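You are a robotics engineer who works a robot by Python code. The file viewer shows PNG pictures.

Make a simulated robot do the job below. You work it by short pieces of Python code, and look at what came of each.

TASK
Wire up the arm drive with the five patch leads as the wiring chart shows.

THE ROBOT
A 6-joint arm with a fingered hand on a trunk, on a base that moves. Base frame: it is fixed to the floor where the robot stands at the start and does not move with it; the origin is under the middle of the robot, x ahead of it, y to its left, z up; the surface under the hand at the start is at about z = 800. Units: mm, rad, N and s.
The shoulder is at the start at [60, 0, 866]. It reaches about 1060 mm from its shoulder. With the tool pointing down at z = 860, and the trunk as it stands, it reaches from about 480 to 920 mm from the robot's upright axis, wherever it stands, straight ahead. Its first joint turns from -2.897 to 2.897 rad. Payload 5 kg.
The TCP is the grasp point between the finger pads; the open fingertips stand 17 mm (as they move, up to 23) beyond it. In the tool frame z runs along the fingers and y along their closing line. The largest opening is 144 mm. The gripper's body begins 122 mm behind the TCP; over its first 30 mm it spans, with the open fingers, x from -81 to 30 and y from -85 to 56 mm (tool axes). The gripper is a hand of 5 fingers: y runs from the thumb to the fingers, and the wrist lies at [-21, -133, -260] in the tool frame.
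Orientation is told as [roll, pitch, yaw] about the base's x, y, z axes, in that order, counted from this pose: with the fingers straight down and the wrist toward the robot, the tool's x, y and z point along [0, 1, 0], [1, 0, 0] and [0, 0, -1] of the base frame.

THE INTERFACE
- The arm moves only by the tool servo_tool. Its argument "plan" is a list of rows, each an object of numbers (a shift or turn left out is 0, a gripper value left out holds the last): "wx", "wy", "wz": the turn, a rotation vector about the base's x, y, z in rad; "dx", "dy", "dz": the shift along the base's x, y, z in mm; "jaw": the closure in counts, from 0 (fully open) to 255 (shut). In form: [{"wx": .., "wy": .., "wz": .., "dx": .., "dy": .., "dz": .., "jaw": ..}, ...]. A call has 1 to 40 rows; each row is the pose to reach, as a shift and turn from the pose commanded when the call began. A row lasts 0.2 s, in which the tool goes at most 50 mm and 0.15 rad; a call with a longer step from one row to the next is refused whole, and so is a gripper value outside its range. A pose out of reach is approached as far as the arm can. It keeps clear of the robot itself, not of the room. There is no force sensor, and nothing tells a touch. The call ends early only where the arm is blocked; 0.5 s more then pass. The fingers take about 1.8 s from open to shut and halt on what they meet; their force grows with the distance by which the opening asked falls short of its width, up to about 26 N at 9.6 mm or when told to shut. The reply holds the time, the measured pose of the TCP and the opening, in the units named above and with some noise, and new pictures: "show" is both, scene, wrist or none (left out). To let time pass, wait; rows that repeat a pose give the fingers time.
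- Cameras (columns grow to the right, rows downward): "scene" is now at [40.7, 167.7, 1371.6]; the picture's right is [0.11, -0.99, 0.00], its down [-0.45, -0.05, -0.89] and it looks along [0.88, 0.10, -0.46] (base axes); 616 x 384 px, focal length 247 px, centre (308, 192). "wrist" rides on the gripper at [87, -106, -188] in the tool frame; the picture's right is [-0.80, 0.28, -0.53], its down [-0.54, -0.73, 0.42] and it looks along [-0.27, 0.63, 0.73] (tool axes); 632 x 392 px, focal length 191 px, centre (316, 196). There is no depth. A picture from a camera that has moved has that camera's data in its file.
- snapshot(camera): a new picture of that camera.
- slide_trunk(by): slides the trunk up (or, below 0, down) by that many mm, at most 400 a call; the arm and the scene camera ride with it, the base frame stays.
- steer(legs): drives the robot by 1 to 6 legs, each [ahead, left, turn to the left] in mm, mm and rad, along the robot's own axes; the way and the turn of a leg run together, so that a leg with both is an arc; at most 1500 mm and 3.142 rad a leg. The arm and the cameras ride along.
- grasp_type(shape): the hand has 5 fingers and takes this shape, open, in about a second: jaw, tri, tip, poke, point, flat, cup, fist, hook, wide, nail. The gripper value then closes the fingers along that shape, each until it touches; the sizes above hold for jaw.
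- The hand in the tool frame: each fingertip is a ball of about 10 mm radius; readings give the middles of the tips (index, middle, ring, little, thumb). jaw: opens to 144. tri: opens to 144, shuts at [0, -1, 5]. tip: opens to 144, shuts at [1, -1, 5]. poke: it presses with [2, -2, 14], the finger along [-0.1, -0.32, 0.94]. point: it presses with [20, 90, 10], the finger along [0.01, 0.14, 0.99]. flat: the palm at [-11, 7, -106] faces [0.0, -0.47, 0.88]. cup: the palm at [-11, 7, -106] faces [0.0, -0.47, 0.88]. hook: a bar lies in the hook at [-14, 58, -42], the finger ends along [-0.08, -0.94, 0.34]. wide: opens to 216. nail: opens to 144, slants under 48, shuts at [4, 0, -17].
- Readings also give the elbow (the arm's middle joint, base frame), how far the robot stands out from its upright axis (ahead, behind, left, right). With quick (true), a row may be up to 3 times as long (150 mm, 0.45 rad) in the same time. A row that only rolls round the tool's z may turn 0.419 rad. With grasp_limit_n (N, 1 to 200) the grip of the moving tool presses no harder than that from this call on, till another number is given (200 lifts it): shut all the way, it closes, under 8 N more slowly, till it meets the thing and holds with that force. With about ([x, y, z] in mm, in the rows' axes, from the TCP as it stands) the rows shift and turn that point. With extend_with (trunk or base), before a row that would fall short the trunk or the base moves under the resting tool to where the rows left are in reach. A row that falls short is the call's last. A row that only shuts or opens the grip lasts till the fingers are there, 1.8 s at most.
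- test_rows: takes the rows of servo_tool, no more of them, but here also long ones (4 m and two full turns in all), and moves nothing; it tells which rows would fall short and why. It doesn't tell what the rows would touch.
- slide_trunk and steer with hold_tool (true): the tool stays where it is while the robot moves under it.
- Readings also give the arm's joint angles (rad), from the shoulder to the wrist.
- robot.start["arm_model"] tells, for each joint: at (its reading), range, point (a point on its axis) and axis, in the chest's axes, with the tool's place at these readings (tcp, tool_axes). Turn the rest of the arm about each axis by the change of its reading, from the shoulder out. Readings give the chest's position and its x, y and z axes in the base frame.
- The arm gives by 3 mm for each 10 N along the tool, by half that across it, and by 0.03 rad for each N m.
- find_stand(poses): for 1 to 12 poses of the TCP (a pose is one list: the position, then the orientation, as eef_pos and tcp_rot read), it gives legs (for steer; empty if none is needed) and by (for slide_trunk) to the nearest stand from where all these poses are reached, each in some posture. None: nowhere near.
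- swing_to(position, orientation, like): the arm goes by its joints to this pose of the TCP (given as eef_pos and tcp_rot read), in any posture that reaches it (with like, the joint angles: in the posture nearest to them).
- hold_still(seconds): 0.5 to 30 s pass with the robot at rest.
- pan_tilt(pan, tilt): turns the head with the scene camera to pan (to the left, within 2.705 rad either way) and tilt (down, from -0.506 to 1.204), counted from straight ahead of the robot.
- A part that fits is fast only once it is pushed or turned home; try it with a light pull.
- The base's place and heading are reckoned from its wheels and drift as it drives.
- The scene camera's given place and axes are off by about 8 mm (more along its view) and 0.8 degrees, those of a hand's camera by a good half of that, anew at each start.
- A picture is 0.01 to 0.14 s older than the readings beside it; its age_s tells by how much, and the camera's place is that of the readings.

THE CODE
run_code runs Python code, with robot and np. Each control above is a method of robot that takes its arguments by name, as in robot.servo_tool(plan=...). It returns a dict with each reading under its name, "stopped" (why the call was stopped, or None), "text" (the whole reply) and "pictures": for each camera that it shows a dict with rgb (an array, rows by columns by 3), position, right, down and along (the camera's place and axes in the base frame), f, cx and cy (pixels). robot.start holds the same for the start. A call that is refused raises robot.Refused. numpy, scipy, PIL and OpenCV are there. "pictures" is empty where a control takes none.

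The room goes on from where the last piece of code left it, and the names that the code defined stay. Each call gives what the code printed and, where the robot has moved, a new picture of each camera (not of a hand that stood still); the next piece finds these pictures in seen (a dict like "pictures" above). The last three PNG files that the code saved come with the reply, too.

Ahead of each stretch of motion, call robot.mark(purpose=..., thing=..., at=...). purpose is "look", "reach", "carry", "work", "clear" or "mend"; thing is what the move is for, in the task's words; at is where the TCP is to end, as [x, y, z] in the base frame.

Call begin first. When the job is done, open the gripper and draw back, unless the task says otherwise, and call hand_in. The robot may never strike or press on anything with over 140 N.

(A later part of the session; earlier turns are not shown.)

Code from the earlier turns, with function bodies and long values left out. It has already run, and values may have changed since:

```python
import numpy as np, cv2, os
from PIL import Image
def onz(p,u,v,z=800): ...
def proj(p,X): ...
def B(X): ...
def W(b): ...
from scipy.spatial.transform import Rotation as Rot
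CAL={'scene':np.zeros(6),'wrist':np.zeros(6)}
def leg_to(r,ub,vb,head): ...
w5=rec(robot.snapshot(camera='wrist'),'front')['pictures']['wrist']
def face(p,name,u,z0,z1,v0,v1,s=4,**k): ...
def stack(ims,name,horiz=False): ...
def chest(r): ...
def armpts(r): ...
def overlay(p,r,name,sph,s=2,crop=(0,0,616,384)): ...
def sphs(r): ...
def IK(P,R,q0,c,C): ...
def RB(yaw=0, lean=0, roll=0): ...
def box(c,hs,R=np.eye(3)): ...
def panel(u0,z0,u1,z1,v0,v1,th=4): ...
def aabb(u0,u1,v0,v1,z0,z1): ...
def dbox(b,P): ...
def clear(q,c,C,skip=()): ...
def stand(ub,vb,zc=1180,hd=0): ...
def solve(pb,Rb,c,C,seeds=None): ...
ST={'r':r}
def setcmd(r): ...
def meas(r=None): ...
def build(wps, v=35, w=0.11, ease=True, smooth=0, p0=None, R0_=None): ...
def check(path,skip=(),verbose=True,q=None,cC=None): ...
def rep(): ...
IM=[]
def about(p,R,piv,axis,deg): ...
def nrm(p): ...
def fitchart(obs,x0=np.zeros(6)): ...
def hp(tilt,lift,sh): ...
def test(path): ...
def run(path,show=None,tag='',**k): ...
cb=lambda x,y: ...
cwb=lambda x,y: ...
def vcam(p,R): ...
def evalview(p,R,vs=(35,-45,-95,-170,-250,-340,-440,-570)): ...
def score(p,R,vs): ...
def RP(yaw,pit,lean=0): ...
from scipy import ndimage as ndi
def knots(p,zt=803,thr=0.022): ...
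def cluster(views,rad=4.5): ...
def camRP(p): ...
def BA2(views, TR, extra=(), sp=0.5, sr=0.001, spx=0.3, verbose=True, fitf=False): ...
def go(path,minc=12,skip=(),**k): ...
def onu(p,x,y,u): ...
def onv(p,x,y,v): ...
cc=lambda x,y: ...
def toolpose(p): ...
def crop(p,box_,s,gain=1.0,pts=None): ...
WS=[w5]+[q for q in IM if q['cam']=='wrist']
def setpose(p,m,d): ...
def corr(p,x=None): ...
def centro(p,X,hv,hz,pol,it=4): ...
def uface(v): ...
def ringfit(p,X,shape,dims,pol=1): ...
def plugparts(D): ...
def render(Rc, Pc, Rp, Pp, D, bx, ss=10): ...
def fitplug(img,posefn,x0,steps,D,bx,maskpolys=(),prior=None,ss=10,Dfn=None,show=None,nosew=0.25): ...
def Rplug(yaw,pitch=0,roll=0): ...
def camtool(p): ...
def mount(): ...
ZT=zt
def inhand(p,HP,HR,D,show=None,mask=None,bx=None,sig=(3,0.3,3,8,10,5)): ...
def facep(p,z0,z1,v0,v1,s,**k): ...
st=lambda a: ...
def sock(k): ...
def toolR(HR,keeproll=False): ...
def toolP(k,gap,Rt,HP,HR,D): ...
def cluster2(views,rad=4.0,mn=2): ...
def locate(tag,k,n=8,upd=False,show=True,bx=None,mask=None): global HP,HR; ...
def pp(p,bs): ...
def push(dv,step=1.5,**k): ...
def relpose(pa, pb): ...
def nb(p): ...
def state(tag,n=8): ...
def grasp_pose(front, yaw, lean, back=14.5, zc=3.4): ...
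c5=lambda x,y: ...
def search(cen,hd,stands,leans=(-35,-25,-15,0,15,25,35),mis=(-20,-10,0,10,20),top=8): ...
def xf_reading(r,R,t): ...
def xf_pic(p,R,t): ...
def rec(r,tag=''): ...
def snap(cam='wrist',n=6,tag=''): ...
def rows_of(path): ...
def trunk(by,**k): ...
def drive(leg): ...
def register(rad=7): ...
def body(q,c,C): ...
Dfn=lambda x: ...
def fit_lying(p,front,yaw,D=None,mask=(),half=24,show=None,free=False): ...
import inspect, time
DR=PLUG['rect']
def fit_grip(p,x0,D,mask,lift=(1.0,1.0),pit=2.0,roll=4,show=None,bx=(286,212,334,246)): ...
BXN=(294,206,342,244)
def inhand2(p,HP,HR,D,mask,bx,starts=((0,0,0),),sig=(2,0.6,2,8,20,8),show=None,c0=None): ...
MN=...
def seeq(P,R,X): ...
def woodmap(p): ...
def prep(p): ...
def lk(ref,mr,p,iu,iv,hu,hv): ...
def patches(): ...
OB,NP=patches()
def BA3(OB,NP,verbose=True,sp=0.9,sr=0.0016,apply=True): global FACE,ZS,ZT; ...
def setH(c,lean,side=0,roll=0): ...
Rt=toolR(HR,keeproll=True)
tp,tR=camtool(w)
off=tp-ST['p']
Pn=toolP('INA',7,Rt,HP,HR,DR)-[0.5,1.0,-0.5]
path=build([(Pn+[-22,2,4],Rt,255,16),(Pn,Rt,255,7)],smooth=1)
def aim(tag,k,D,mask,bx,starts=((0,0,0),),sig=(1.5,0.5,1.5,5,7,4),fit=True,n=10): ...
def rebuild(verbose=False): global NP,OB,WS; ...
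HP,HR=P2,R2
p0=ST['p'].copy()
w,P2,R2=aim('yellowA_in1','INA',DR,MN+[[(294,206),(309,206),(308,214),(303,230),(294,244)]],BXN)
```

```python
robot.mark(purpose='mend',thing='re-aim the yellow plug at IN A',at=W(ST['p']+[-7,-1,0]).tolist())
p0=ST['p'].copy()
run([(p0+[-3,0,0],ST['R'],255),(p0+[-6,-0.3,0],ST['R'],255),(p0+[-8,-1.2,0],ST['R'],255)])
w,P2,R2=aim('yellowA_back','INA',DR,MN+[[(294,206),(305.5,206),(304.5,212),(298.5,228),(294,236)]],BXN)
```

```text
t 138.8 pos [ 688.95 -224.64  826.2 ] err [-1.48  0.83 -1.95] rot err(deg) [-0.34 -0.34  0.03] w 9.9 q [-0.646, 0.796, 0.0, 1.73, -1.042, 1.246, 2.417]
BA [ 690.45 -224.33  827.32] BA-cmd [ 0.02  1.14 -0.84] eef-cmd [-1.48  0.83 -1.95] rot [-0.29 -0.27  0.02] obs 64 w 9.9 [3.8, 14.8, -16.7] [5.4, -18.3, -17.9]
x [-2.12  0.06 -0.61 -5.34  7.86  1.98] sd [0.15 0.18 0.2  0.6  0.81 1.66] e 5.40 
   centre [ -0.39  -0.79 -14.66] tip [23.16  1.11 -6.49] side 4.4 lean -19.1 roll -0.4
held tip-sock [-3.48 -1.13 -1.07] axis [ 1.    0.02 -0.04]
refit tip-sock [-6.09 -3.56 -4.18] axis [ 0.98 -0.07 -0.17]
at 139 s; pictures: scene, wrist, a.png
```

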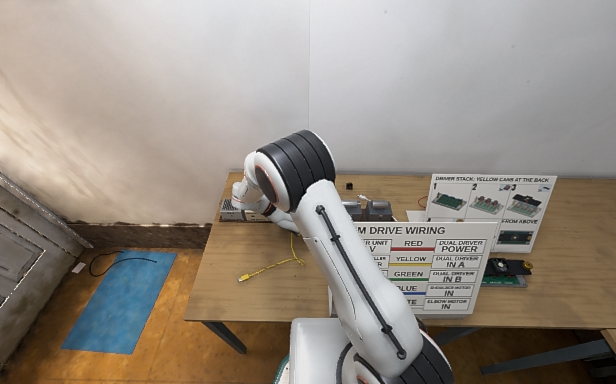

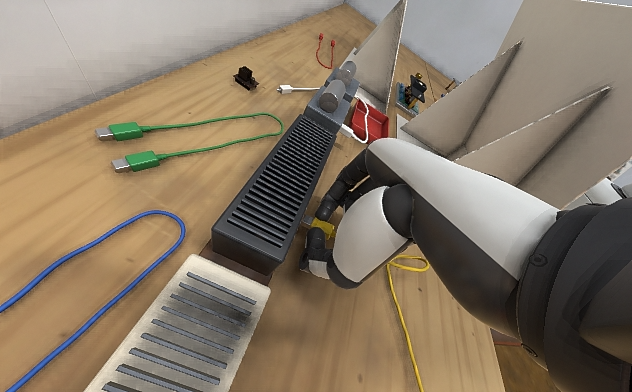

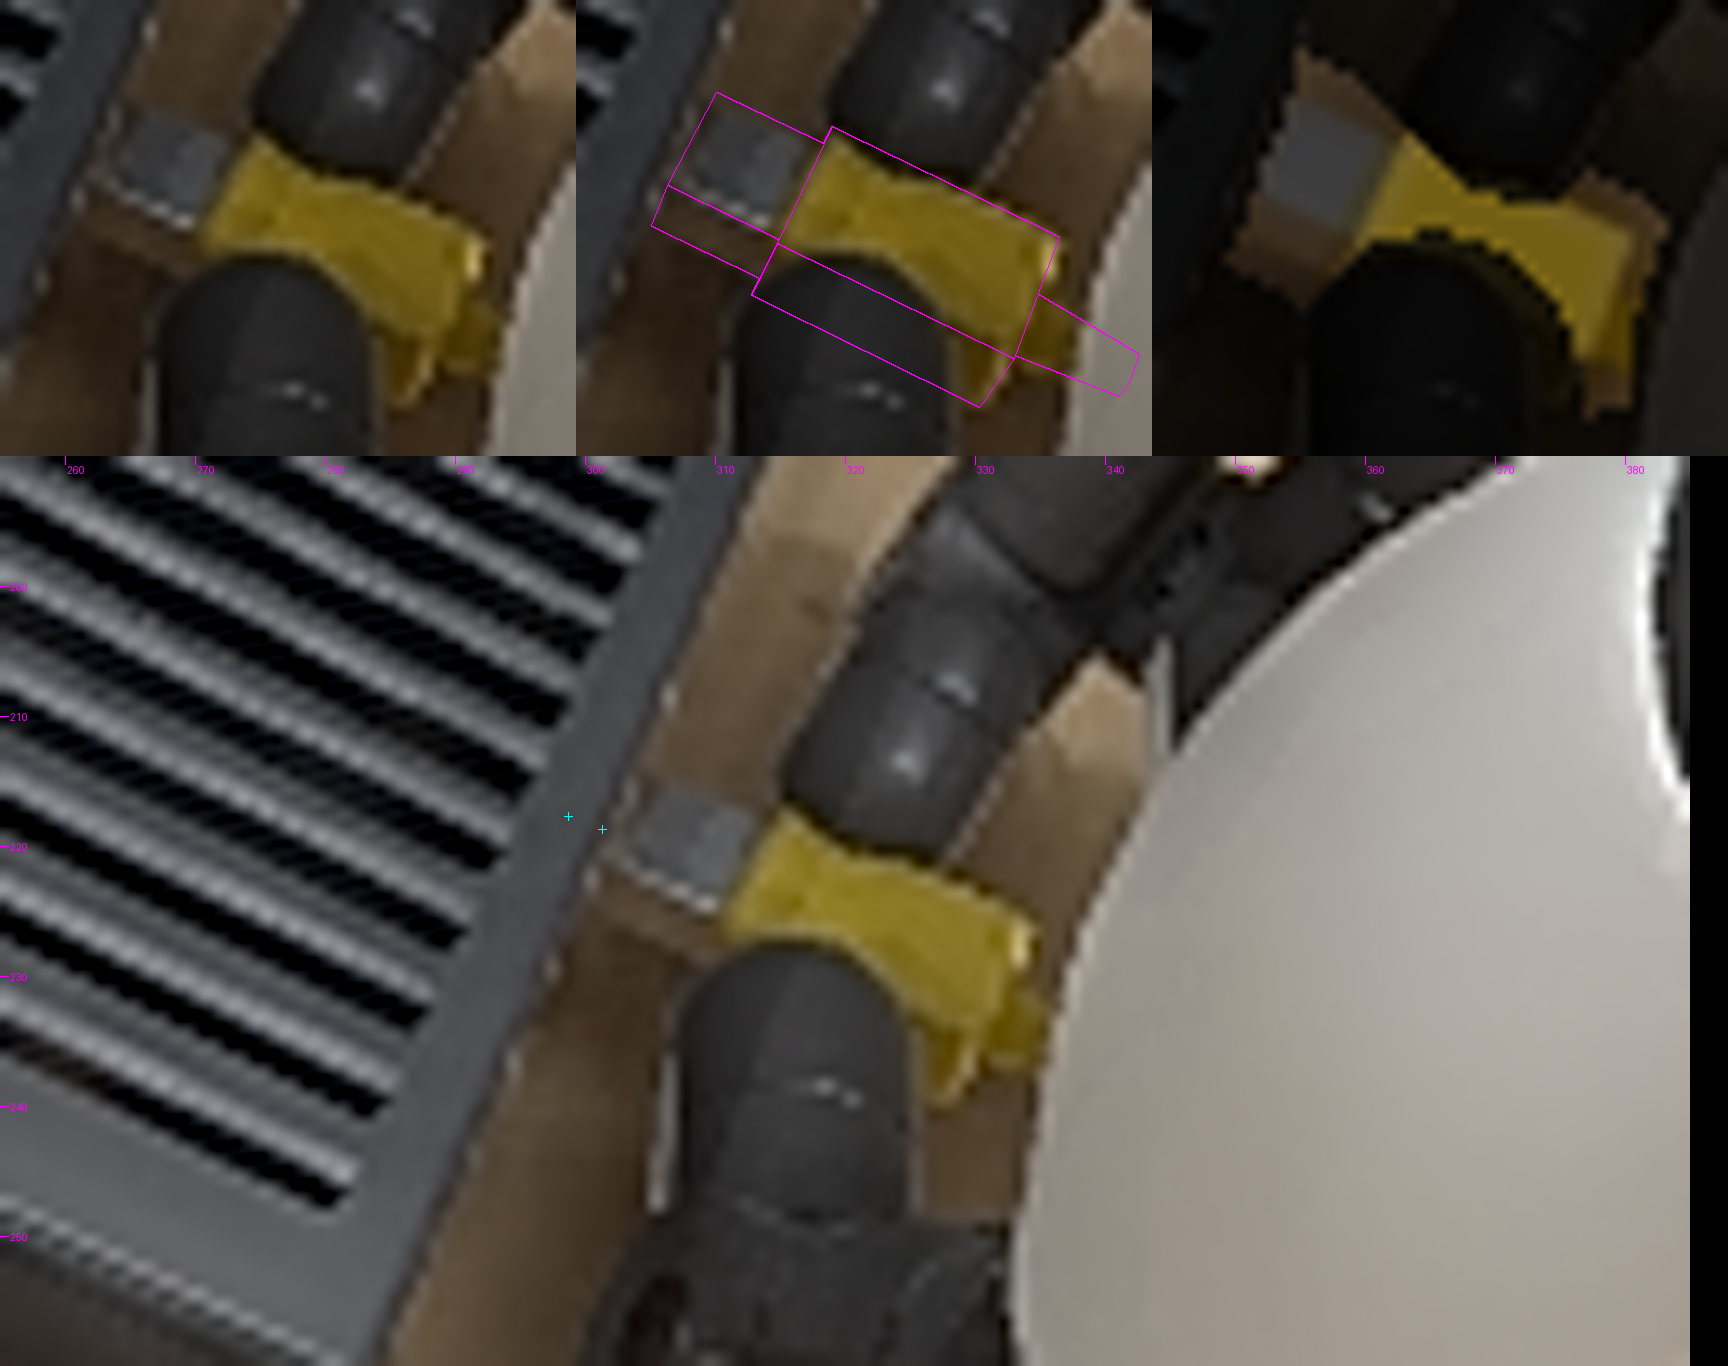

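```python
y8=[p for p in WS if p.get('tag')=='yellow8'][0];y3=[p for p in WS if p.get('tag')=='yellow3'][0]
stack([crop(w,(88,112,168,182),14,1.1),crop(y8,(258,212,303,270),17,1.1)],'a.png',True)
```

```text
at 139 s; pictures: a.png
```

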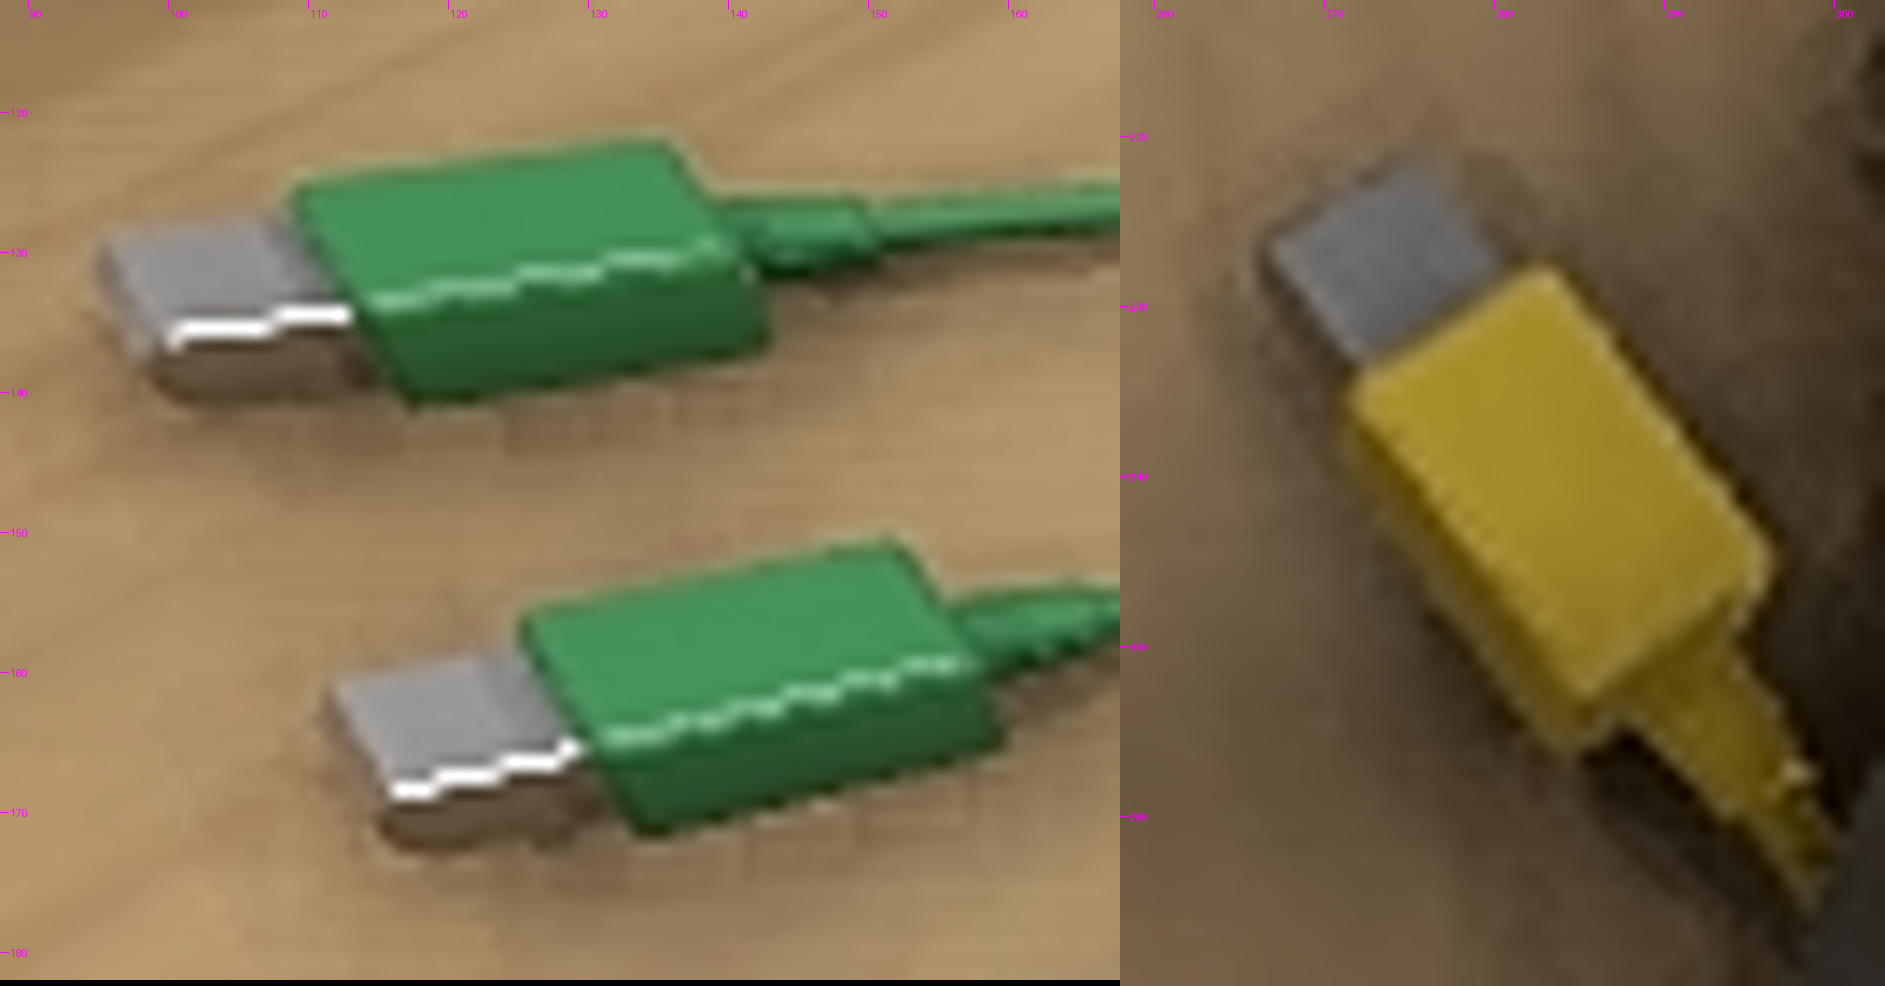

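```python
import itertools
def cbox(x0,x1,w,h,c,base,cf=None):
    # chamfered box -> list of (label, normal, polygon); cf: chamfer at the +x end
    cen=np.array([(x0+x1)/2,0,0]);hs=np.array([(x1-x0)/2,w/2,h/2]);out=[]
    def V(s,ax):
        cc=np.full(3,float(c))
        if cf is not None and s[0]>0: cc=np.array([cf,c,c]) if ax else np.array([cf,cf,cf])
        p=hs-cc;p[ax]=hs[ax];return cen+p*s
    for n in itertools.product((-1,0,1),repeat=3):
        if n==(0,0,0): continue
        n=np.array(n);axs=np.nonzero(n)[0];pts=np.array([V(np.array(s),ax) for s in itertools.product(*[(k,) if k else (-1,1) for k in n]) for ax in axs])
        out.append((base+int((n[0]+1)*9+(n[1]+1)*3+n[2]+1),n/np.linalg.norm(n),pts))
    return out
def cyl(prof,base,nseg=12):
    out=[];t=np.arange(nseg+1)*2*np.pi/nseg
    for j,((xa,ra),(xb,rb)) in enumerate(zip(prof[:-1],prof[1:])):
        for i in range(nseg):
            pts=np.array([[x,r*np.cos(a),r*np.sin(a)] for x,r in((xa,ra),(xb,rb)) for a in t[i:i+2]])*[1,1.012,1.012];tm=(t[i]+t[i+1])/2
            n=np.array([ra-rb,(xb-xa)*np.cos(tm),(xb-xa)*np.sin(tm)]);out.append((base+j*nseg+i,n/np.linalg.norm(n),pts))
    return out
_pc={}
def parts2(D):
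    key=tuple(sorted(D.items()))
    if key not in _pc:
        if len(_pc)>200: _pc.clear()
        nose=cbox(-3,D['nl'],D['nw'],D['nh'],D['nc'],40,D['nf']) if 'nw' in D else cyl([(0,D['nr']),(D['nl']-D['nf'],D['nr']),(D['nl'],D['nr']-D['nf']),(D['nl']+1e-3,0)],40)
        if 'nw' in D: nose=[(l,n,np.c_[np.maximum(p[:,0],0),p[:,1:]]) for l,n,p in nose if n[0]>=0]
        _pc[key]=(cyl([(-D['L']-D['bl'],D['b1']),(-D['L'],D['b0'])],90),cbox(-D['L'],0,D['W'],D['H'],D['c'],1),nose)
    return _pc[key]
def render2(Rc,Pc,Rp,Pp,D,bx,ss=8):
    x0,y0,x1,y1=bx;lab=np.zeros(((y1-y0)*ss,(x1-x0)*ss),np.uint8);boot,body_,nose=parts2(D);cl=Rp.T@(Pc-Pp)
    order=[boot,body_,nose] if cl[0]>0 else ([nose,body_,boot] if cl[0]<-D['L'] else [nose,boot,body_]);M=Rp.T@Rc;t=(Pp-Pc)@Rc
    for fs in order:
        for l,n,pts in fs:
            if n@(cl-pts[0])<=0: continue
            c=pts@M+t;uv=np.round(((191.2*c[:,:2]/c[:,2:]+[316-x0,196-y0])*ss-.5)*16).astype(np.int32)
            cv2.fillConvexPoly(lab,cv2.convexHull(uv),int(l),shift=4)
    return lab
def cover2(lab,labs,ss,psf):
    hh,ww=lab.shape[0]//ss,lab.shape[1]//ss;lut=np.full(256,len(labs));lut[labs]=np.arange(len(labs))
    for l in np.unique(lab):
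        if l and lut[l]==len(labs):
            part=[j for j,k in enumerate(labs) if (k>=40)+(k>=90)==(l>=40)+(l>=90)]
            if part: lut[l]=part[int(np.argmax([NRML[labs[j]]@NRML[l] for j in part]))]
    pix=(np.arange(hh*ss)//ss)[:,None]*ww+(np.arange(ww*ss)//ss)[None]
    C=np.bincount((lut[lab]*hh*ww+pix).ravel(),minlength=(len(labs)+1)*hh*ww).reshape(-1,hh,ww)[:-1]/ss**2
    G=ndi.gaussian_filter(C,(0,psf[0],psf[0]));return G+psf[1]*(G-ndi.gaussian_filter(G,(0,1.0,1.0)))
class Fit:
    def __init__(s,img,bx,mask=(),gam=1.0,ss=8,psf=(0.45,0.5)):
        x0,y0,x1,y1=bx;s.bx=bx;s.ss=ss;s.psf=psf;s.gam=gam;s.I0=np.clip(img[y0:y1,x0:x1].astype(float),1,None);s.I=(s.I0/128)**gam*128/gam;hh,ww=s.I.shape[:2]
        mk=np.ones((hh*8,ww*8),np.uint8)
        for pl in mask: cv2.fillPoly(mk,[np.round((np.array(pl)-[x0,y0])*8).astype(np.int32)],0)
        s.mk=ndi.binary_erosion(cv2.resize(mk.astype(np.float32),(ww,hh),interpolation=cv2.INTER_AREA)>0.9,border_value=1)
        s.yy,s.xx=(np.mgrid[:hh,:ww]-np.array([hh/2,ww/2])[:,None,None])/20
        s.w0=(ndi.gaussian_filter(s.I0.mean(2),1.0)/128)**(1-gam)*np.sqrt(90/np.maximum(ndi.gaussian_filter(s.I0.mean(2),1.5),40))
    def setup(s,pose,D):
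        global NRML
        NRML={l:n for fs in parts2(D) for l,n,_ in fs};lab=render2(*pose,D,s.bx,s.ss);cnt=np.bincount(lab.ravel(),minlength=256)
        s.labs=[l for l in range(1,256) if cnt[l]>s.ss**2*0.8];cov=cover2(lab,s.labs,s.ss,(0.3,0)).sum(0)
        s.W=(s.mk&ndi.binary_dilation(cov>0.1,iterations=3))*s.w0;n=len(s.labs);s.reg=[]
        for i,a in enumerate(s.labs):
            for j,b in enumerate(s.labs[:i]):
                if (a>=40)+(a>=90)==(b>=40)+(b>=90) and NRML[a]@NRML[b]>0.65: r=np.zeros(n+9);r[i]=1;r[j]=-1;s.reg.append(r*(0.10 if 40<=a<90 else 0.25))
        s.reg=np.array(s.reg).reshape(-1,n+9);r,M=s.res(pose,D);rr=np.linalg.norm(r[:s.W.size*3].reshape(*s.W.shape,3),axis=2);s.W=s.W/np.sqrt(1+(rr/10)**2)
        r,M=s.res(pose,D);s.sg=np.sqrt((r**2).sum()/((s.W>0).sum()*3));s.M=M;s.rob=np.log(1+(rr[s.W>0]/10)**2).mean();return r
    def res(s,pose,D):
        C=cover2(render2(*pose,D,s.bx,s.ss),s.labs,s.ss,s.psf);bg=1-C.sum(0);sm=ndi.gaussian_filter(1-bg,2.5);xx,yy=s.xx,s.yy
        A=np.concatenate([C,[bg,bg*xx,bg*yy,bg*xx*yy,bg*xx*xx,bg*yy*yy,bg*sm,bg*sm*xx,bg*sm*yy]]).reshape(len(C)+9,-1).T
        Aw=np.vstack([A*s.W.reshape(-1,1),s.reg]);b=np.vstack([s.I.reshape(-1,3)*s.W.reshape(-1,1),np.zeros((len(s.reg),3))])
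        co=np.linalg.solve(Aw.T@Aw+1e-4*np.eye(Aw.shape[1]),Aw.T@b);return (Aw@co-b).ravel(),(A@co).reshape(s.I.shape)
    def show(s,pose,D,k=12):
        up=lambda a:cv2.resize(np.clip(a,0,255).astype(np.uint8),None,fx=k,fy=k,interpolation=cv2.INTER_CUBIC);gn=200/np.percentile(s.I0[s.W>0].max(1),95)
        a=up(s.I0*gn);lab=render2(*pose,D,s.bx,k);ed=(lab!=np.roll(lab,1,0))|(lab!=np.roll(lab,1,1));a2=a.copy();a2[ed]=a2[ed]*0.5+np.array([255,0,255])*0.5
        M=(np.clip(s.M,1e-3,None)*s.gam/128)**(1/s.gam)*128
        return Image.fromarray(np.hstack([a,a2,up(np.where(s.W[...,None]>0,M,s.I0*0.4)*gn)]))
def gnfit(fits,posefn,Dfn,x0,steps,prior=None,dep=None,its=12):
    x=np.array(x0,float);steps=np.array(steps,float);E=np.eye(len(x))
    for it in range(its):
        H=np.zeros((len(x),len(x)));g=np.zeros(len(x))
        for i,f in enumerate(fits):
            r0=f.setup(posefn(x,i),Dfn(x));ks=dep(i) if dep else range(len(x));J=np.zeros((len(r0),len(x)))
            for k in ks: J[:,k]=(f.res(posefn(x+E[k]*steps[k],i),Dfn(x+E[k]*steps[k]))[0]-f.res(posefn(x-E[k]*steps[k],i),Dfn(x-E[k]*steps[k]))[0])/(2*steps[k])
            sg=f.sg*3;H+=J.T@J/sg**2;g+=J.T@r0/sg**2
        if prior is not None: pw=1/np.array(prior[1],float)**2;H+=np.diag(pw);g+=(x-prior[0])*pw
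        dx=-np.linalg.solve(H+1e-9*E,g)*1.3;dx/=max(1,np.abs(dx/steps).max()/4);x=x+dx
        if np.abs(dx/steps).max()<0.08: break
    for i,f in enumerate(fits): f.setup(posefn(x,i),Dfn(x))
    return x,np.linalg.inv(H+1e-9*E)
def lyingbox(p,front,yaw,D,pad=5):
    q=corr(p);R=Rplug(yaw);c=np.array([proj(q,W(np.r_[front[:2],ZT+6]+R@[a,b,d])) for a in(-D['L']-8,D['nl']) for b in(-8,8) for d in(-6,6)])
    return (max(int(c[:,0].min())-pad,0),max(int(c[:,1].min())-pad,0),min(int(c[:,0].max())+pad,632),min(int(c[:,1].max())+pad,392))
T_={p.get('tag'):p for p in WS}
gA=fit_lying(w,B(onz(corr(w),113,131,ZT+6)),60,DR);gB=fit_lying(w,B(onz(corr(w),129,163,ZT+6)),60,DR)
D0=dict(L=26,W=16,H=12,c=1.0,nl=12,nw=12.5,nh=8.4,nc=0.7,nf=1.0,bl=11,b0=3.6,b1=2.6)
cases=[(T_['yellowA_back'],gA,[]),(T_['yellowA_back'],gB,[]),(T_['yellowA_near'],gA,[]),(T_['yellowA_near'],gB,[]),(T_['yellow8'],(947.7,-794.5,-64.3),[[(296,258),(310,240),(310,275),(294,275)]]),(T_['yellow5'],(947.7,-794.5,-64.3),[]),(T_['yellow11'],(947.7,-794.5,-64.3),[]),(T_['yellow1'],(947.7,-794.5,-64.3),[[(294,240),(345,240),(345,280),(322,273),(302,268),(295,258)]])]
cases=[(p,fit_lying(p,c[:2],c[2],DR,mask=m),m) for p,c,m in cases]
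t0=time.time()
for gam in (0.6,1.0,1.6,2.2):
    o=[]
    for psf in ((0.3,0.0),(0.45,0.5),(0.55,1.0),(0.7,1.5)):
        e=[]
        for p,c,m in cases[:6:2]:
            f=Fit(p['rgb'],lyingbox(p,c,c[2],D0),m,gam,psf=psf);q=corr(p)
            x,_=gnfit([f],lambda x,i:(q['Rb'],q['Pb'],Rplug(x[2]),np.array([x[0],x[1],ZT+6])),lambda x:D0,c,[.2,.2,.8],its=3);e.append(f.rob)
        o.append(round(np.mean(e),3))
    print(gam,o,time.time()-t0)
```

```text
[ 953.09 -228.43   60.63] [0.06 0.07 0.21] 5.0
[ 911.81 -203.92   60.32] [0.04 0.06 0.18] 5.0
[ 953.09 -228.4    60.65] [0.05 0.07 0.22] 4.9
[ 911.81 -203.92   60.36] [0.05 0.06 0.18] 5.0
[ 952.92 -228.77   60.86] [0.05 0.06 0.19] 5.0
[ 911.88 -203.81   60.46] [0.05 0.05 0.19] 5.0
[ 947.19 -793.26  -62.62] [0.06 0.06 0.19] 5.0
[ 947.19 -792.87  -62.3 ] [0.08 0.08 0.21] 5.0
[ 946.36 -791.12  -58.86] [0.07 0.08 0.22] 5.1
[ 947.86 -794.32  -64.77] [0.07 0.07 0.2 ] 5.7
0.6 [np.float64(1.097), np.float64(1.124), np.float64(1.134), np.float64(1.142)] 5.459616184234619
1.0 [np.float64(1.073), np.float64(1.097), np.float64(1.108), np.float64(1.109)] 10.558083295822144
1.6 [np.float64(1.097), np.float64(1.115), np.float64(1.127), np.float64(1.136)] 15.806490182876587
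2.2 [np.float64(1.174), np.float64(1.184), np.float64(1.203), np.float64(1.212)] 21.167324542999268
at 139 s; pictures: none, as the robot has not moved
```

```python
keys=['L','W','H','c','nl','nw','nh','nc','nf','bl','b0','b1'];nk=len(keys)
fits=[Fit(p['rgb'],lyingbox(p,c,c[2],D0),m,1.0,psf=(0.35,0.2)) for p,c,m in cases];qs=[corr(c[0]) for c in cases]
Df=lambda x:{k:round(float(v),4) for k,v in zip(keys,x)}
pf=lambda x,i:(qs[i]['Rb'],qs[i]['Pb'],Rplug(x[nk+3*i+2]),np.array([x[nk+3*i],x[nk+3*i+1],ZT+x[2]/2]))
x0=np.r_[[D0[k] for k in keys],np.concatenate([c[1] for c in cases])]
t0=time.time();x,Cv=gnfit(fits,pf,Df,x0,[.3,.3,.3,.15,.3,.3,.3,.15,.15,.5,.2,.2]+[.2,.2,.8]*len(cases),prior=(x0,[2,2,2,.3,2,2,2,.3,.4,3,1,1]+[3,3,5]*len(cases)),dep=lambda i:list(range(nk))+[nk+3*i+k for k in range(3)],its=10)
print(Df(x),np.sqrt(np.diag(Cv))[:nk],[round(f.rob,2) for f in fits],time.time()-t0);print(x[nk:].reshape(-1,3))
stack([fits[i].show(pf(x,i),Df(x),10) for i in (1,4,5,7)],'a.png')
```

```text
{'L': 26.0196, 'W': 15.304, 'H': 12.8709, 'c': 1.2369, 'nl': 12.3691, 'nw': 11.9689, 'nh': 8.8071, 'nc': 0.4849, 'nf': 1.4501, 'bl': 13.7737, 'b0': 4.1502, 'b1': 2.6258} [0.05 0.03 0.07 0.03 0.09 0.07 0.09 0.03 0.09 0.1  0.05 0.05] [np.float64(1.03), np.float64(0.98), np.float64(1.07), np.float64(0.98), np.float64(0.84), np.float64(0.95), np.float64(0.9), np.float64(1.11)] 41.72922372817993
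[[ 953.06 -228.01   60.48]
 [ 911.91 -203.3    60.52]
 [ 953.01 -228.16   60.59]
 [ 911.94 -203.33   60.67]
 [ 947.55 -793.42  -62.61]
 [ 947.23 -792.74  -62.96]
 [ 946.99 -791.81  -59.37]
 [ 947.85 -794.03  -65.13]]
at 139 s; pictures: none, as the robot has not moved
```

```python
D1=Df(x);xcal=x.copy()
ims=[fits[i].show(pf(x,i),Df(x),9) for i in (1,4,5,7)];print([i.size for i in ims]);stack(ims,'b.png')
```

```text
[(1863, 342), (1296, 495), (1161, 333), (1242, 387)]
at 139 s; pictures: b.png
```

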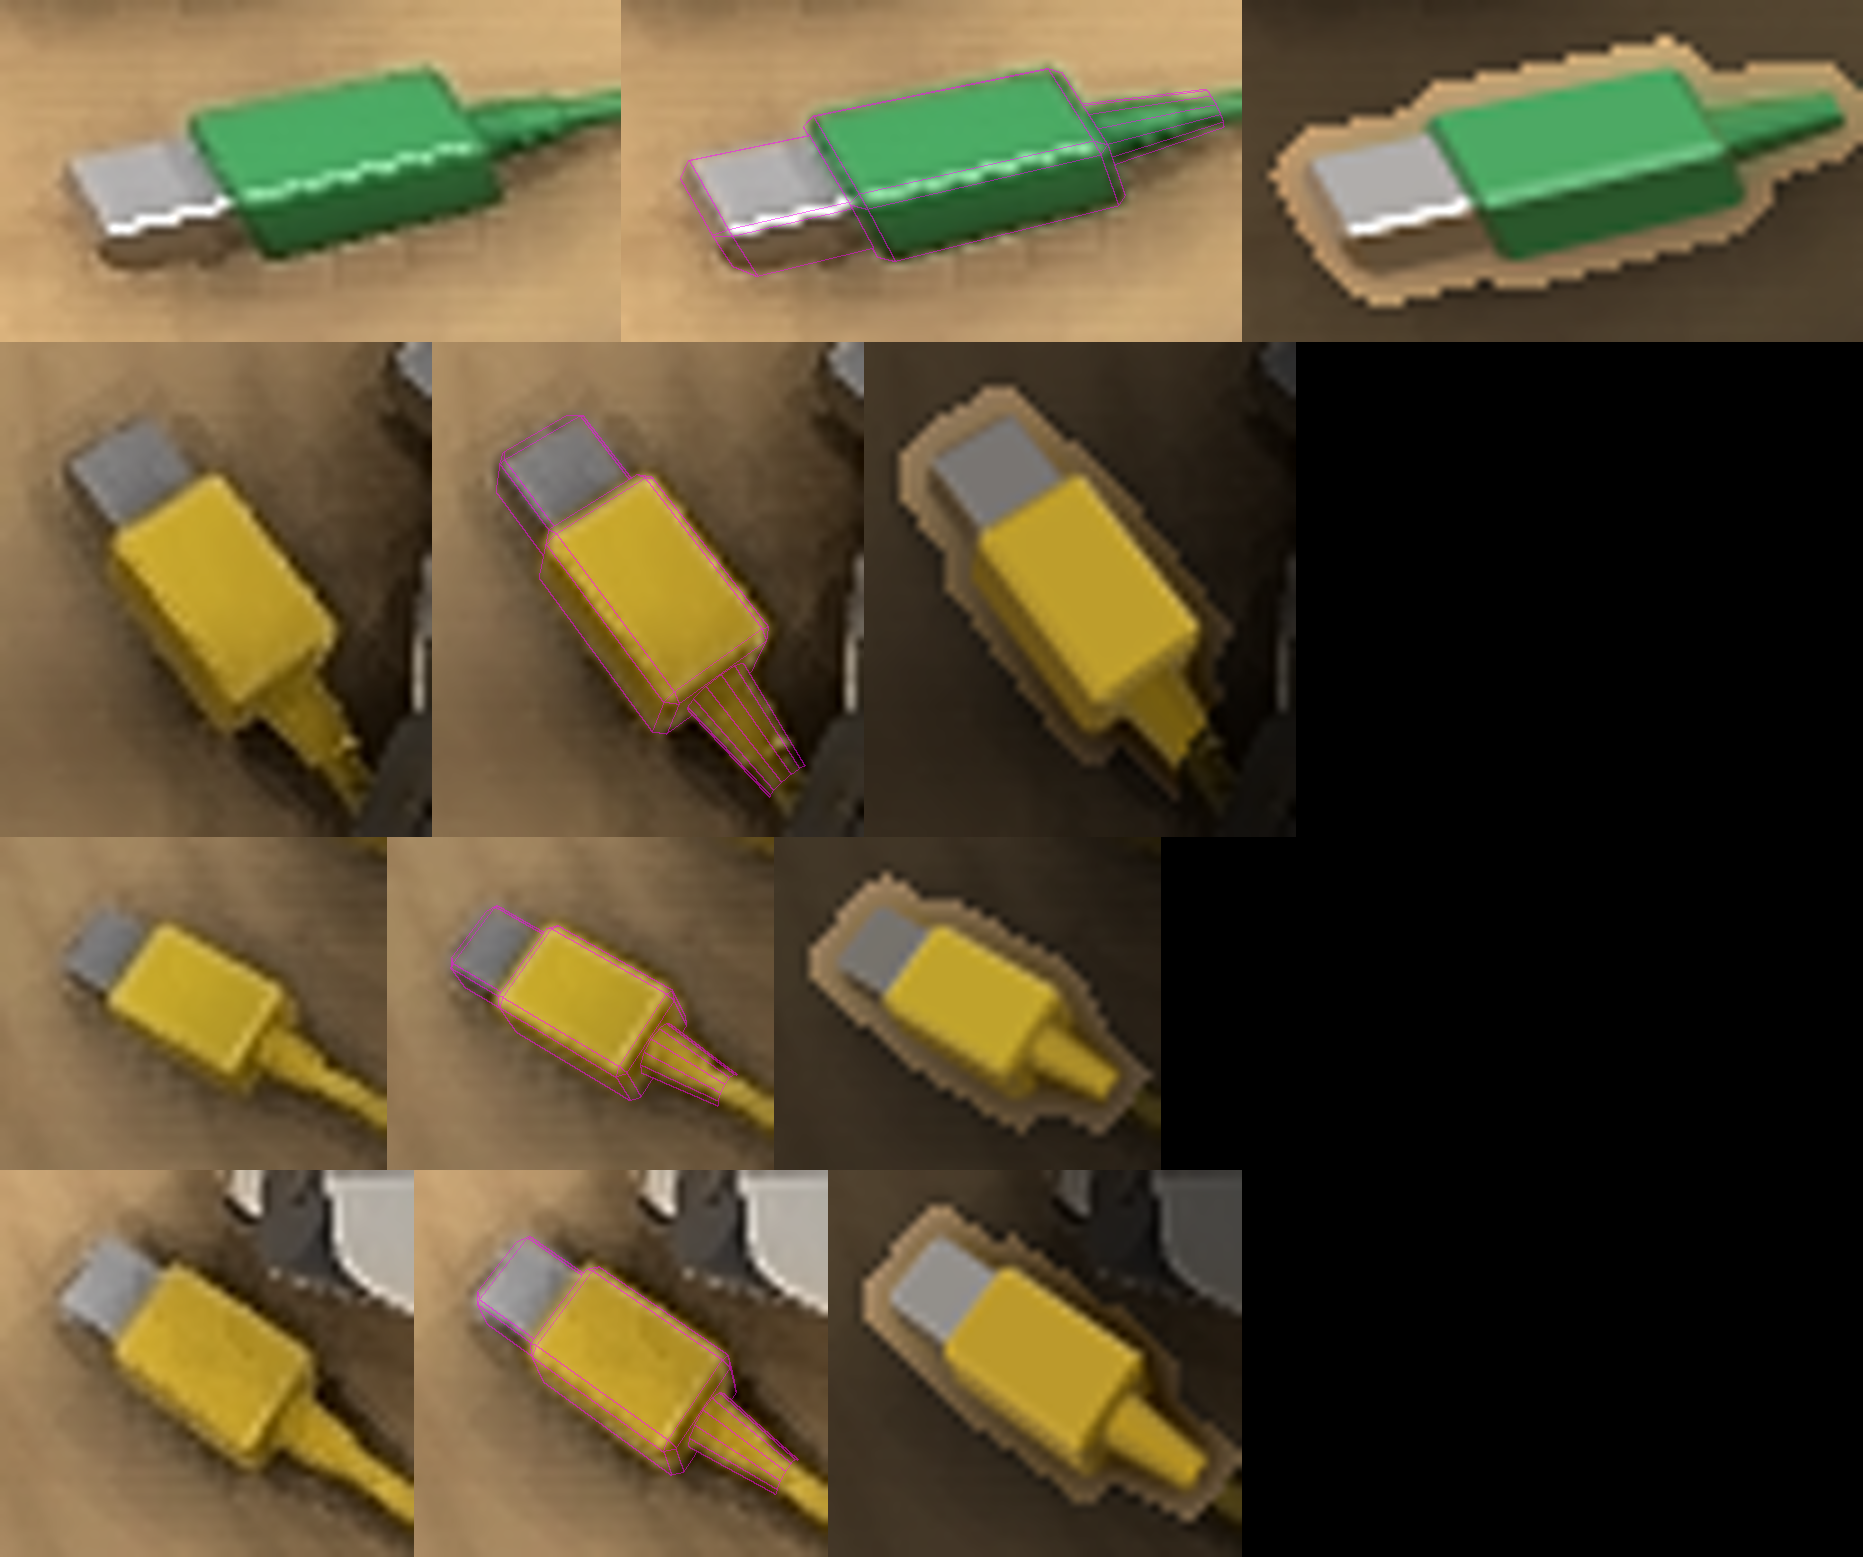

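```python
DR2=dict(D1);DR2['bl']=11.0;DR2['b1']=2.9
def edgemask(p):
    # the part of the picture covered by the devices' top
    q=corr(p);a=[proj(q,W([uface(v)+du,v,868.5])) for du,v in((0.6,q['Pb'][1]-250),(0.6,q['Pb'][1]-10),(60,q['Pb'][1]-10),(60,q['Pb'][1]-250))]
    return [np.array(a).tolist()] if q['Pb'][0]>uface(q['Pb'][1])-8 and abs(q['Pb'][0]-720)<80 else []
FZ=[[(311.5,205),(312.5,214),(314,218),(318,222),(324,224),(329,223),(338,208),(338,195),(318,195)],[(303,252),(304,236),(307,229),(312,225),(318,224),(324,226),(329,232),(330,252)]]
PALM=[[(333,252),(334.5,238),(336,230),(340,219),(345,208),(360,208),(360,252)]]
def gripfit(p,D,extra=(),bx=BXN,fz=FZ):
    f=Fit(p['rgb'],bx,PALM+list(extra),1.0,psf=(0.35,0.2));z=~Fit(p['rgb'],bx,fz).mk;I=f.I0
    dark=((I.max(2)-I.min(2))<0.22*I.max(2)+5)&(I.mean(2)<0.55*np.percentile(I[14:30,18:38].max(2),90));m=ndi.binary_fill_holes(ndi.binary_closing(np.pad(dark&z,3,'edge'),iterations=1))[3:-3,3:-3]
    f.mk&=~ndi.binary_dilation(m,np.ones((3,3)));return f
def Hpose(x): 
    P,R=setH(x[:3],x[3],x[4],x[5]);return P,R
def inhand3(p,D,x0,sig=(3,0.6,3,10,6,5),extra=(),show=None,pri=None,starts=((0,0),),**k):
    f=gripfit(p,D,list(extra)+edgemask(p),**k);Rc,Pc=mount();pf=lambda x,i:(Rc,Pc,*Hpose(x)[::-1]);ft=np.array(p['r']['fingertips']);pr=np.array(x0 if pri is None else pri,float);pr[1]=(ft[0,1]+ft[4,1])/2+YB;out=[]
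    for dl,dr in starts:
        xs=np.array(x0,float)+[0,0,0,dl,0,dr];x,Cv=gnfit([f],pf,lambda x:D,xs,[.25,.25,.25,1,1,2],prior=(pr,sig),its=15);P,R=Hpose(x);out.append((f.rob,x,Cv))
        print(p['tag'],'c',x[:3],'lean,side,roll',x[3:],'sd',np.sqrt(np.diag(Cv)),'tip',P+R[:,0]*D['nl'],'rob %.3f'%f.rob)
    _,x,Cv=min(out,key=lambda a:a[0]);f.setup(pf(x,0),D)
    if show is not None: show.append(f.show(pf(x,0),D,11))
    return x
YB=0.3;sh=[];XS={}
for t,x0 in (('yellow10',(1.2,-1,-15,-20,7,0)),('yellow15',(2.3,-1,-14,-8,1,0)),('yellowA_near',(1.7,-1,-14,-11,0,0)),('yellowA_in1',(0.4,-1,-14.5,-12,-4,0)),('yellowA_back',(-0.4,-1,-14.5,-18,4,0))):
    XS[t]=inhand3(T_[t],DR2,x0,show=sh,starts=((-4,0),(4,0)))
stack(sh[1:],'a.png')
```

```text
yellow10 c [  1.19  -0.41 -14.28] lean,side,roll [-20.23   5.47  -4.72] sd [0.15 0.18 0.26 0.72 0.49 1.02] tip [24.89  2.01 -5.55] rob 0.966
yellow10 c [  1.32  -0.54 -14.52] lean,side,roll [-18.88   5.36   0.83] sd [0.15 0.18 0.26 0.68 0.47 0.97] tip [25.22  1.83 -6.34] rob 0.965
yellow15 c [  2.26  -0.02 -12.96] lean,side,roll [-15.38   3.55  -3.94] sd [0.15 0.17 0.24 0.86 0.57 0.93] tip [26.68  1.56 -6.24] rob 1.208
yellow15 c [  2.74  -0.58 -12.54] lean,side,roll [-1.86 -2.02  3.78] sd [0.21 0.27 0.38 0.73 0.52 0.95] tip [ 28.08  -1.47 -11.71] rob 1.365
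yellowA_near c [  1.85  -0.65 -13.73] lean,side,roll [-15.32   1.04   0.93] sd [0.13 0.16 0.24 0.56 0.39 1.03] tip [26.32 -0.19 -7.03] rob 1.166
yellowA_near c [  1.74  -0.99 -14.33] lean,side,roll [-10.46  -1.26   3.8 ] sd [0.13 0.17 0.27 0.62 0.43 0.84] tip [26.68 -1.55 -9.72] rob 1.179
yellowA_in1 c [  0.64  -0.97 -14.51] lean,side,roll [-22.17   0.83  -3.02] sd [0.23 0.27 0.36 0.79 0.52 1.03] tip [24.13 -0.61 -4.93] rob 1.158
yellowA_in1 c [  1.01  -1.57 -15.78] lean,side,roll [-11.09  -4.72   3.76] sd [0.18 0.24 0.31 1.02 0.66 0.99] tip [ 25.82  -3.66 -10.92] rob 1.143
yellowA_back c [ -0.55  -0.96 -14.57] lean,side,roll [-28.7    8.77   1.44] sd [0.2  0.25 0.34 0.92 0.56 1.03] tip [21.44  2.91 -2.53] rob 1.050
yellowA_back c [ -0.8   -0.7  -14.07] lean,side,roll [-24.11   7.79   5.37] sd [0.17 0.18 0.29 1.07 0.72 1.12] tip [22.14  2.74 -3.81] rob 1.032
at 139 s; pictures: a.png
```

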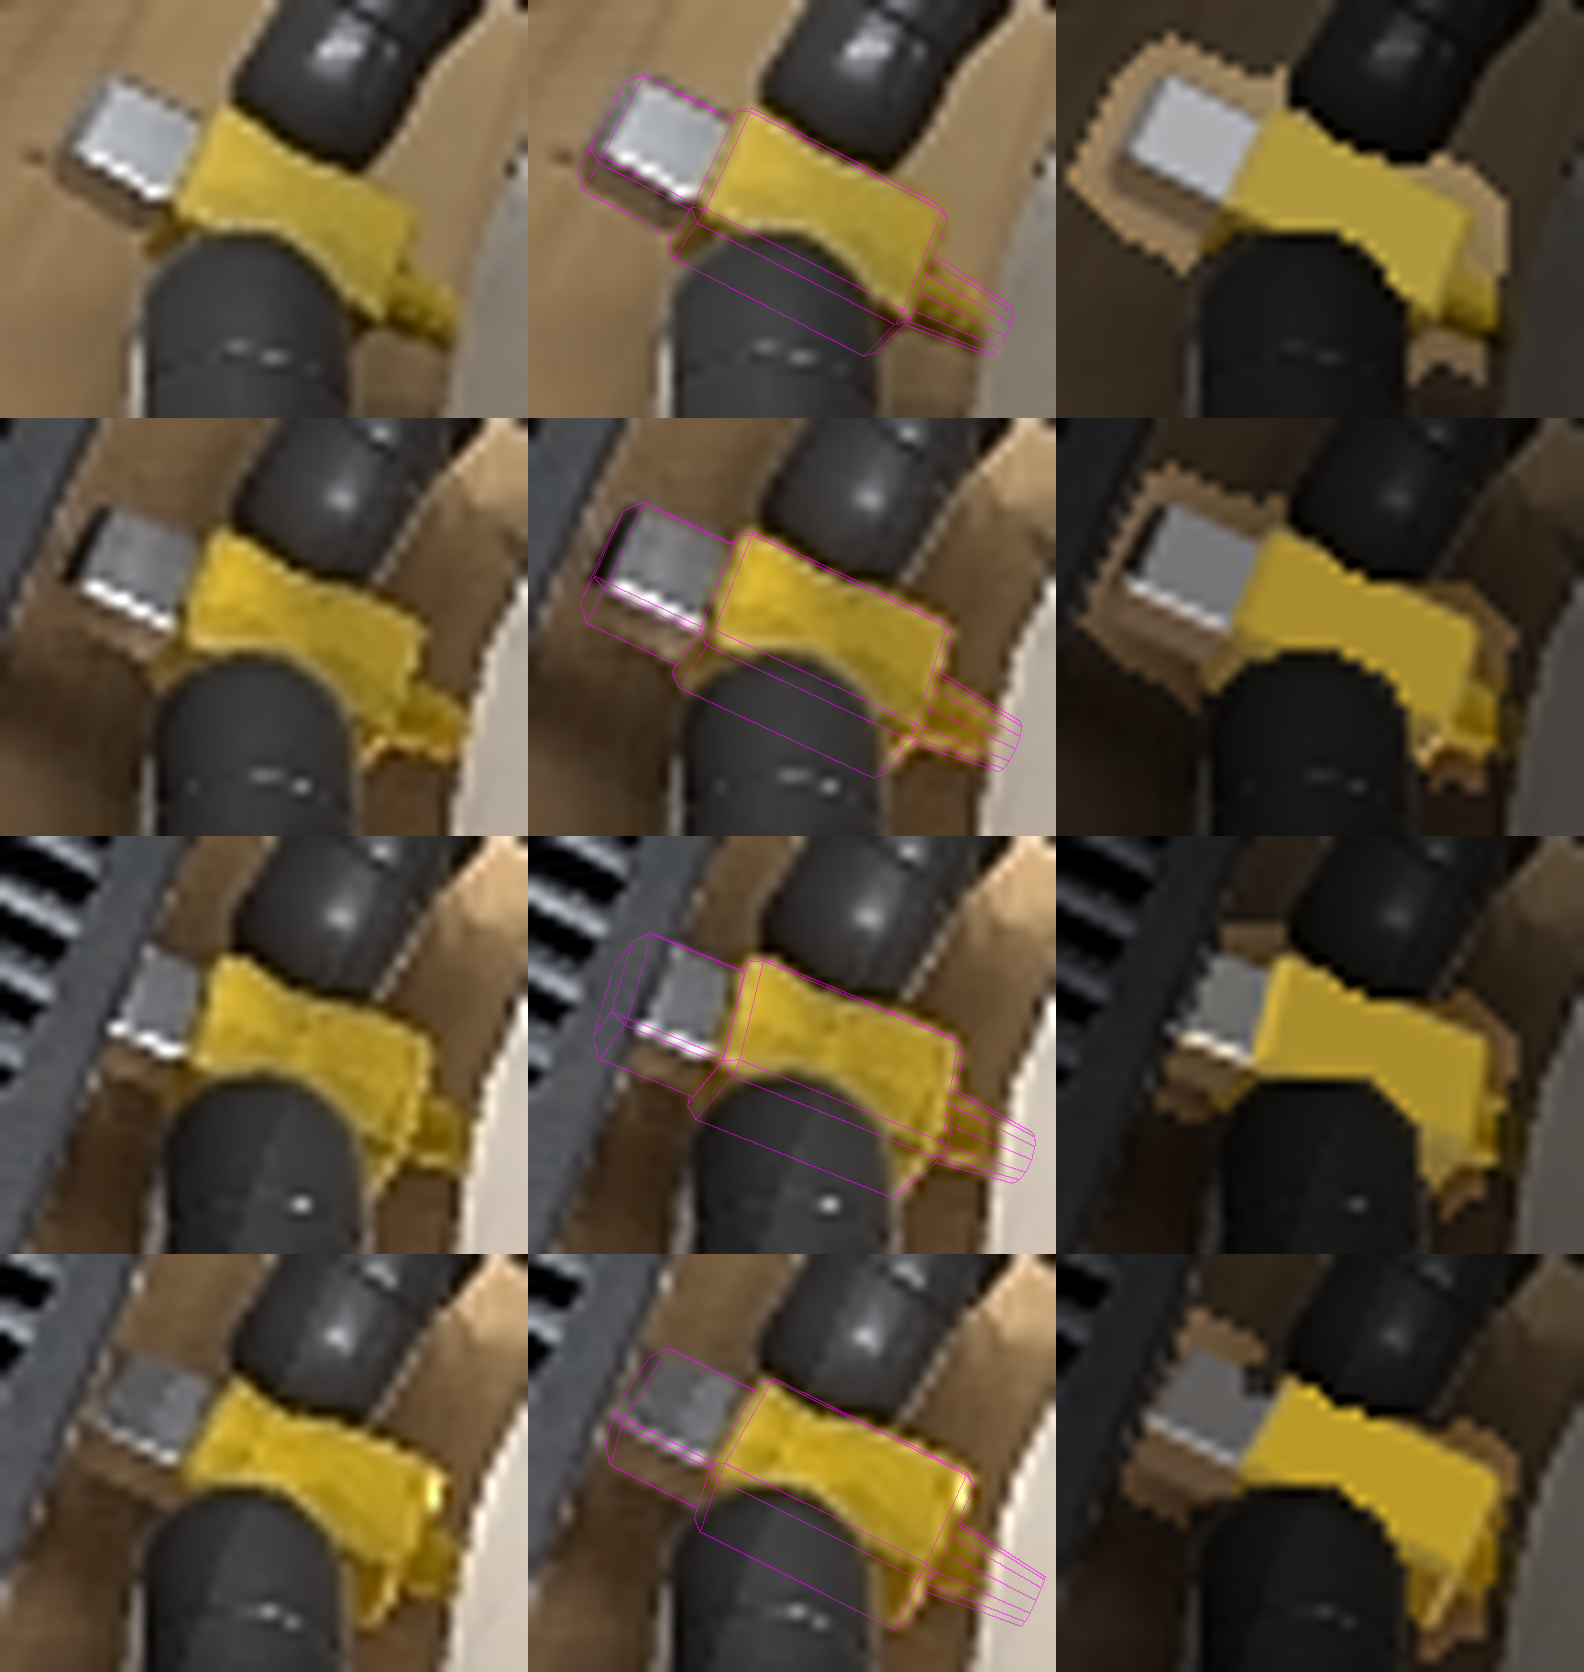

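```python
def gnfit2(f,pf,D,x0,steps,prior,its=12,k=3.0):
    x=np.array(x0,float);steps=np.array(steps,float);Bm=np.diag(steps);pw=1/np.array(prior[1],float)**2
    for it in range(its):
        r0=f.setup(pf(x),D);sg=f.sg*3
        J=np.array([(f.res(pf(x+b),D)[0]-f.res(pf(x-b),D)[0])/2 for b in Bm.T]).T@np.linalg.inv(Bm)
        H=J.T@J/sg**2+np.diag(pw);dx=-np.linalg.solve(H,J.T@r0/sg**2+(x-prior[0])*pw);Cv=np.linalg.inv(H)
        cost=lambda y:(f.res(pf(y),D)[0]**2).sum()/sg**2+((y-prior[0])**2*pw).sum()
        dx/=max(1,np.abs(dx/steps).max()/6);al=min((0.5,1,2,3.5),key=lambda a:cost(x+a*dx));x=x+al*dx
        ev,U=np.linalg.eigh(Cv/np.outer(steps,steps));Bm=steps[:,None]*U*np.clip(k*np.sqrt(ev),0.8,5)
    f.setup(pf(x),D);n=(f.W>0).sum();return x,Cv,n*f.rob/9*1.5+((x-prior[0])**2*pw).sum()
def inhand3(p,D,x0,sig=(3,0.6,3,10,6,5),extra=(),show=None,pri=None,starts=((-5,0),(5,0)),**k):
    f=gripfit(p,D,list(extra)+edgemask(p),**k);f.ss=12;Rc,Pc=mount();pf=lambda x:(Rc,Pc,*Hpose(x)[::-1]);ft=np.array(p['r']['fingertips']);pr=np.array(x0 if pri is None else pri,float);pr[1]=(ft[0,1]+ft[4,1])/2+YB;out=[]
    for dl,dr in starts:
        xs=np.array(x0,float)+[0,0,0,dl,-0.55*dl,dr];x,Cv,c=gnfit2(f,pf,D,xs,[.25,.25,.25,1,1,2],(pr,sig));P,R=Hpose(x);out.append((f.rob,x,Cv))
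        print(p['tag'],'c',x[:3],'lean,side,roll',x[3:],'sd',np.sqrt(np.diag(Cv))[2:],'tip',P+R[:,0]*D['nl'],'rob %.3f'%f.rob)
    x=np.mean([a[1] for a in out],0);f.setup(pf(x),D)
    if show is not None: show.append(f.show(pf(x),D,11))
    return x
t0=time.time()
# test: plugs lying flat, pose free
for t,c,m in (('yellow8',(893.6+8.1,-804.3,-53),[[(305,250),(305.5,237),(309,232),(315,230.5),(321,232.5),(325.5,238),(326,250)],[(316,205),(317,213),(321,217.5),(326,219.5),(331,216),(336,205)]]+PALM),('yellow8',xcal[nk+12:nk+15],cases[4][2]),('yellow11',xcal[nk+18:nk+21],[])):
    p=T_[t];q=corr(p);f=Fit(p['rgb'],lyingbox(p,c,c[2],DR2),m,1.0,12,(0.35,0.2))
    pf=lambda x:(q['Rb'],q['Pb'],Rplug(x[4],x[3],x[5]),x[:3]+Rplug(x[4],x[3],x[5])[:,0]*13)
    cc=np.r_[np.array(c[:2])-13*Rplug(c[2])[:2,0],ZT+6.43]
    for dl in (-5,5):
        x,Cv,_=gnfit2(f,pf,DR2,np.r_[cc,dl,c[2],0],[.25,.25,.25,1,1,2],(np.r_[cc,0,c[2],0],[5,5,3,10,10,5]));print(t,'dz %.2f pitch %.1f roll %.1f'%(x[2]-cc[2],x[3],x[5]),np.sqrt(np.diag(Cv))[2:],round(f.rob,3))
print(time.time()-t0)
```

```text
yellow8 dz 0.14 pitch -1.8 roll 1.0 [0.65 1.03 0.64 0.98] 1.022
yellow8 dz 2.31 pitch -0.6 roll 2.5 [0.66 0.97 0.59 0.84] 1.028
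yellow8 dz 0.88 pitch -1.4 roll 1.8 [0.51 0.56 0.23 0.44] 0.822
yellow8 dz 1.50 pitch 3.5 roll 1.0 [0.55 0.56 0.24 0.42] 0.813
yellow11 dz 0.59 pitch -1.5 roll 2.0 [0.94 1.14 0.37 0.67] 0.858
yellow11 dz 1.13 pitch 1.8 roll 1.9 [0.89 0.88 0.3  0.62] 0.838
30.428050994873047
at 139 s; pictures: none, as the robot has not moved
```

```python
sh=[];t0=time.time()
for t,x0 in (('yellow10',(1.2,-1,-14.5,-19,6,0)),('yellow15',(2.3,-1,-13.5,-12,1,0)),('yellowA_near',(1.7,-1,-14,-13,0,0)),('yellowA_in1',(0.7,-1,-14.5,-15,-3,0)),('yellowA_back',(-0.6,-1,-14.5,-23,6,0))):
    XS[t]=inhand3(T_[t],DR2,x0,show=sh)
print(time.time()-t0);stack(sh[1:],'c.png')
```

```text
yellow10 c [  1.58  -0.73 -14.79] lean,side,roll [-20.15   6.44   0.07] sd [0.54 1.2  0.74 0.99] tip [25.24  2.11 -6.1 ] rob 0.972
yellow10 c [  1.47  -0.73 -14.83] lean,side,roll [-18.79   5.35   0.87] sd [0.49 1.02 0.63 0.93] tip [25.38  1.64 -6.7 ] rob 0.966
yellow15 c [  2.05  -0.11 -12.97] lean,side,roll [-17.78   4.92  -3.01] sd [0.5  1.16 0.69 0.79] tip [26.12  2.07 -5.25] rob 1.209
yellow15 c [  2.06   0.02 -12.74] lean,side,roll [-15.65   3.53  -2.22] sd [0.55 1.29 0.78 0.79] tip [26.44  1.59 -5.9 ] rob 1.218
yellowA_near c [  1.83  -0.74 -13.77] lean,side,roll [-17.96   1.79  -2.55] sd [0.38 0.94 0.58 1.09] tip [25.95  0.05 -5.95] rob 1.214
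yellowA_near c [  1.7   -0.8  -14.06] lean,side,roll [-9.48 -1.76  2.41] sd [0.58 0.9  0.58 0.82] tip [26.71 -1.58 -9.89] rob 1.187
yellowA_in1 c [  0.76  -0.94 -14.48] lean,side,roll [-20.98   0.1   -3.39] sd [0.58 1.17 0.7  0.98] tip [24.45 -0.9  -5.4 ] rob 1.161
yellowA_in1 c [  0.58  -1.04 -14.9 ] lean,side,roll [-12.7   -3.96  -1.59] sd [0.71 1.2  0.73 1.45] tip [25.27 -2.79 -9.34] rob 1.167
yellowA_back c [ -0.29  -1.28 -15.06] lean,side,roll [-29.47   9.55   0.49] sd [0.61 0.97 0.56 1.06] tip [21.49  2.93 -2.75] rob 1.054
yellowA_back c [ -0.37  -1.21 -14.95] lean,side,roll [-28.78   8.94  -0.43] sd [0.61 1.01 0.6  1.07] tip [21.6   2.74 -2.89] rob 1.044
43.53254961967468
at 139 s; pictures: c.png
```

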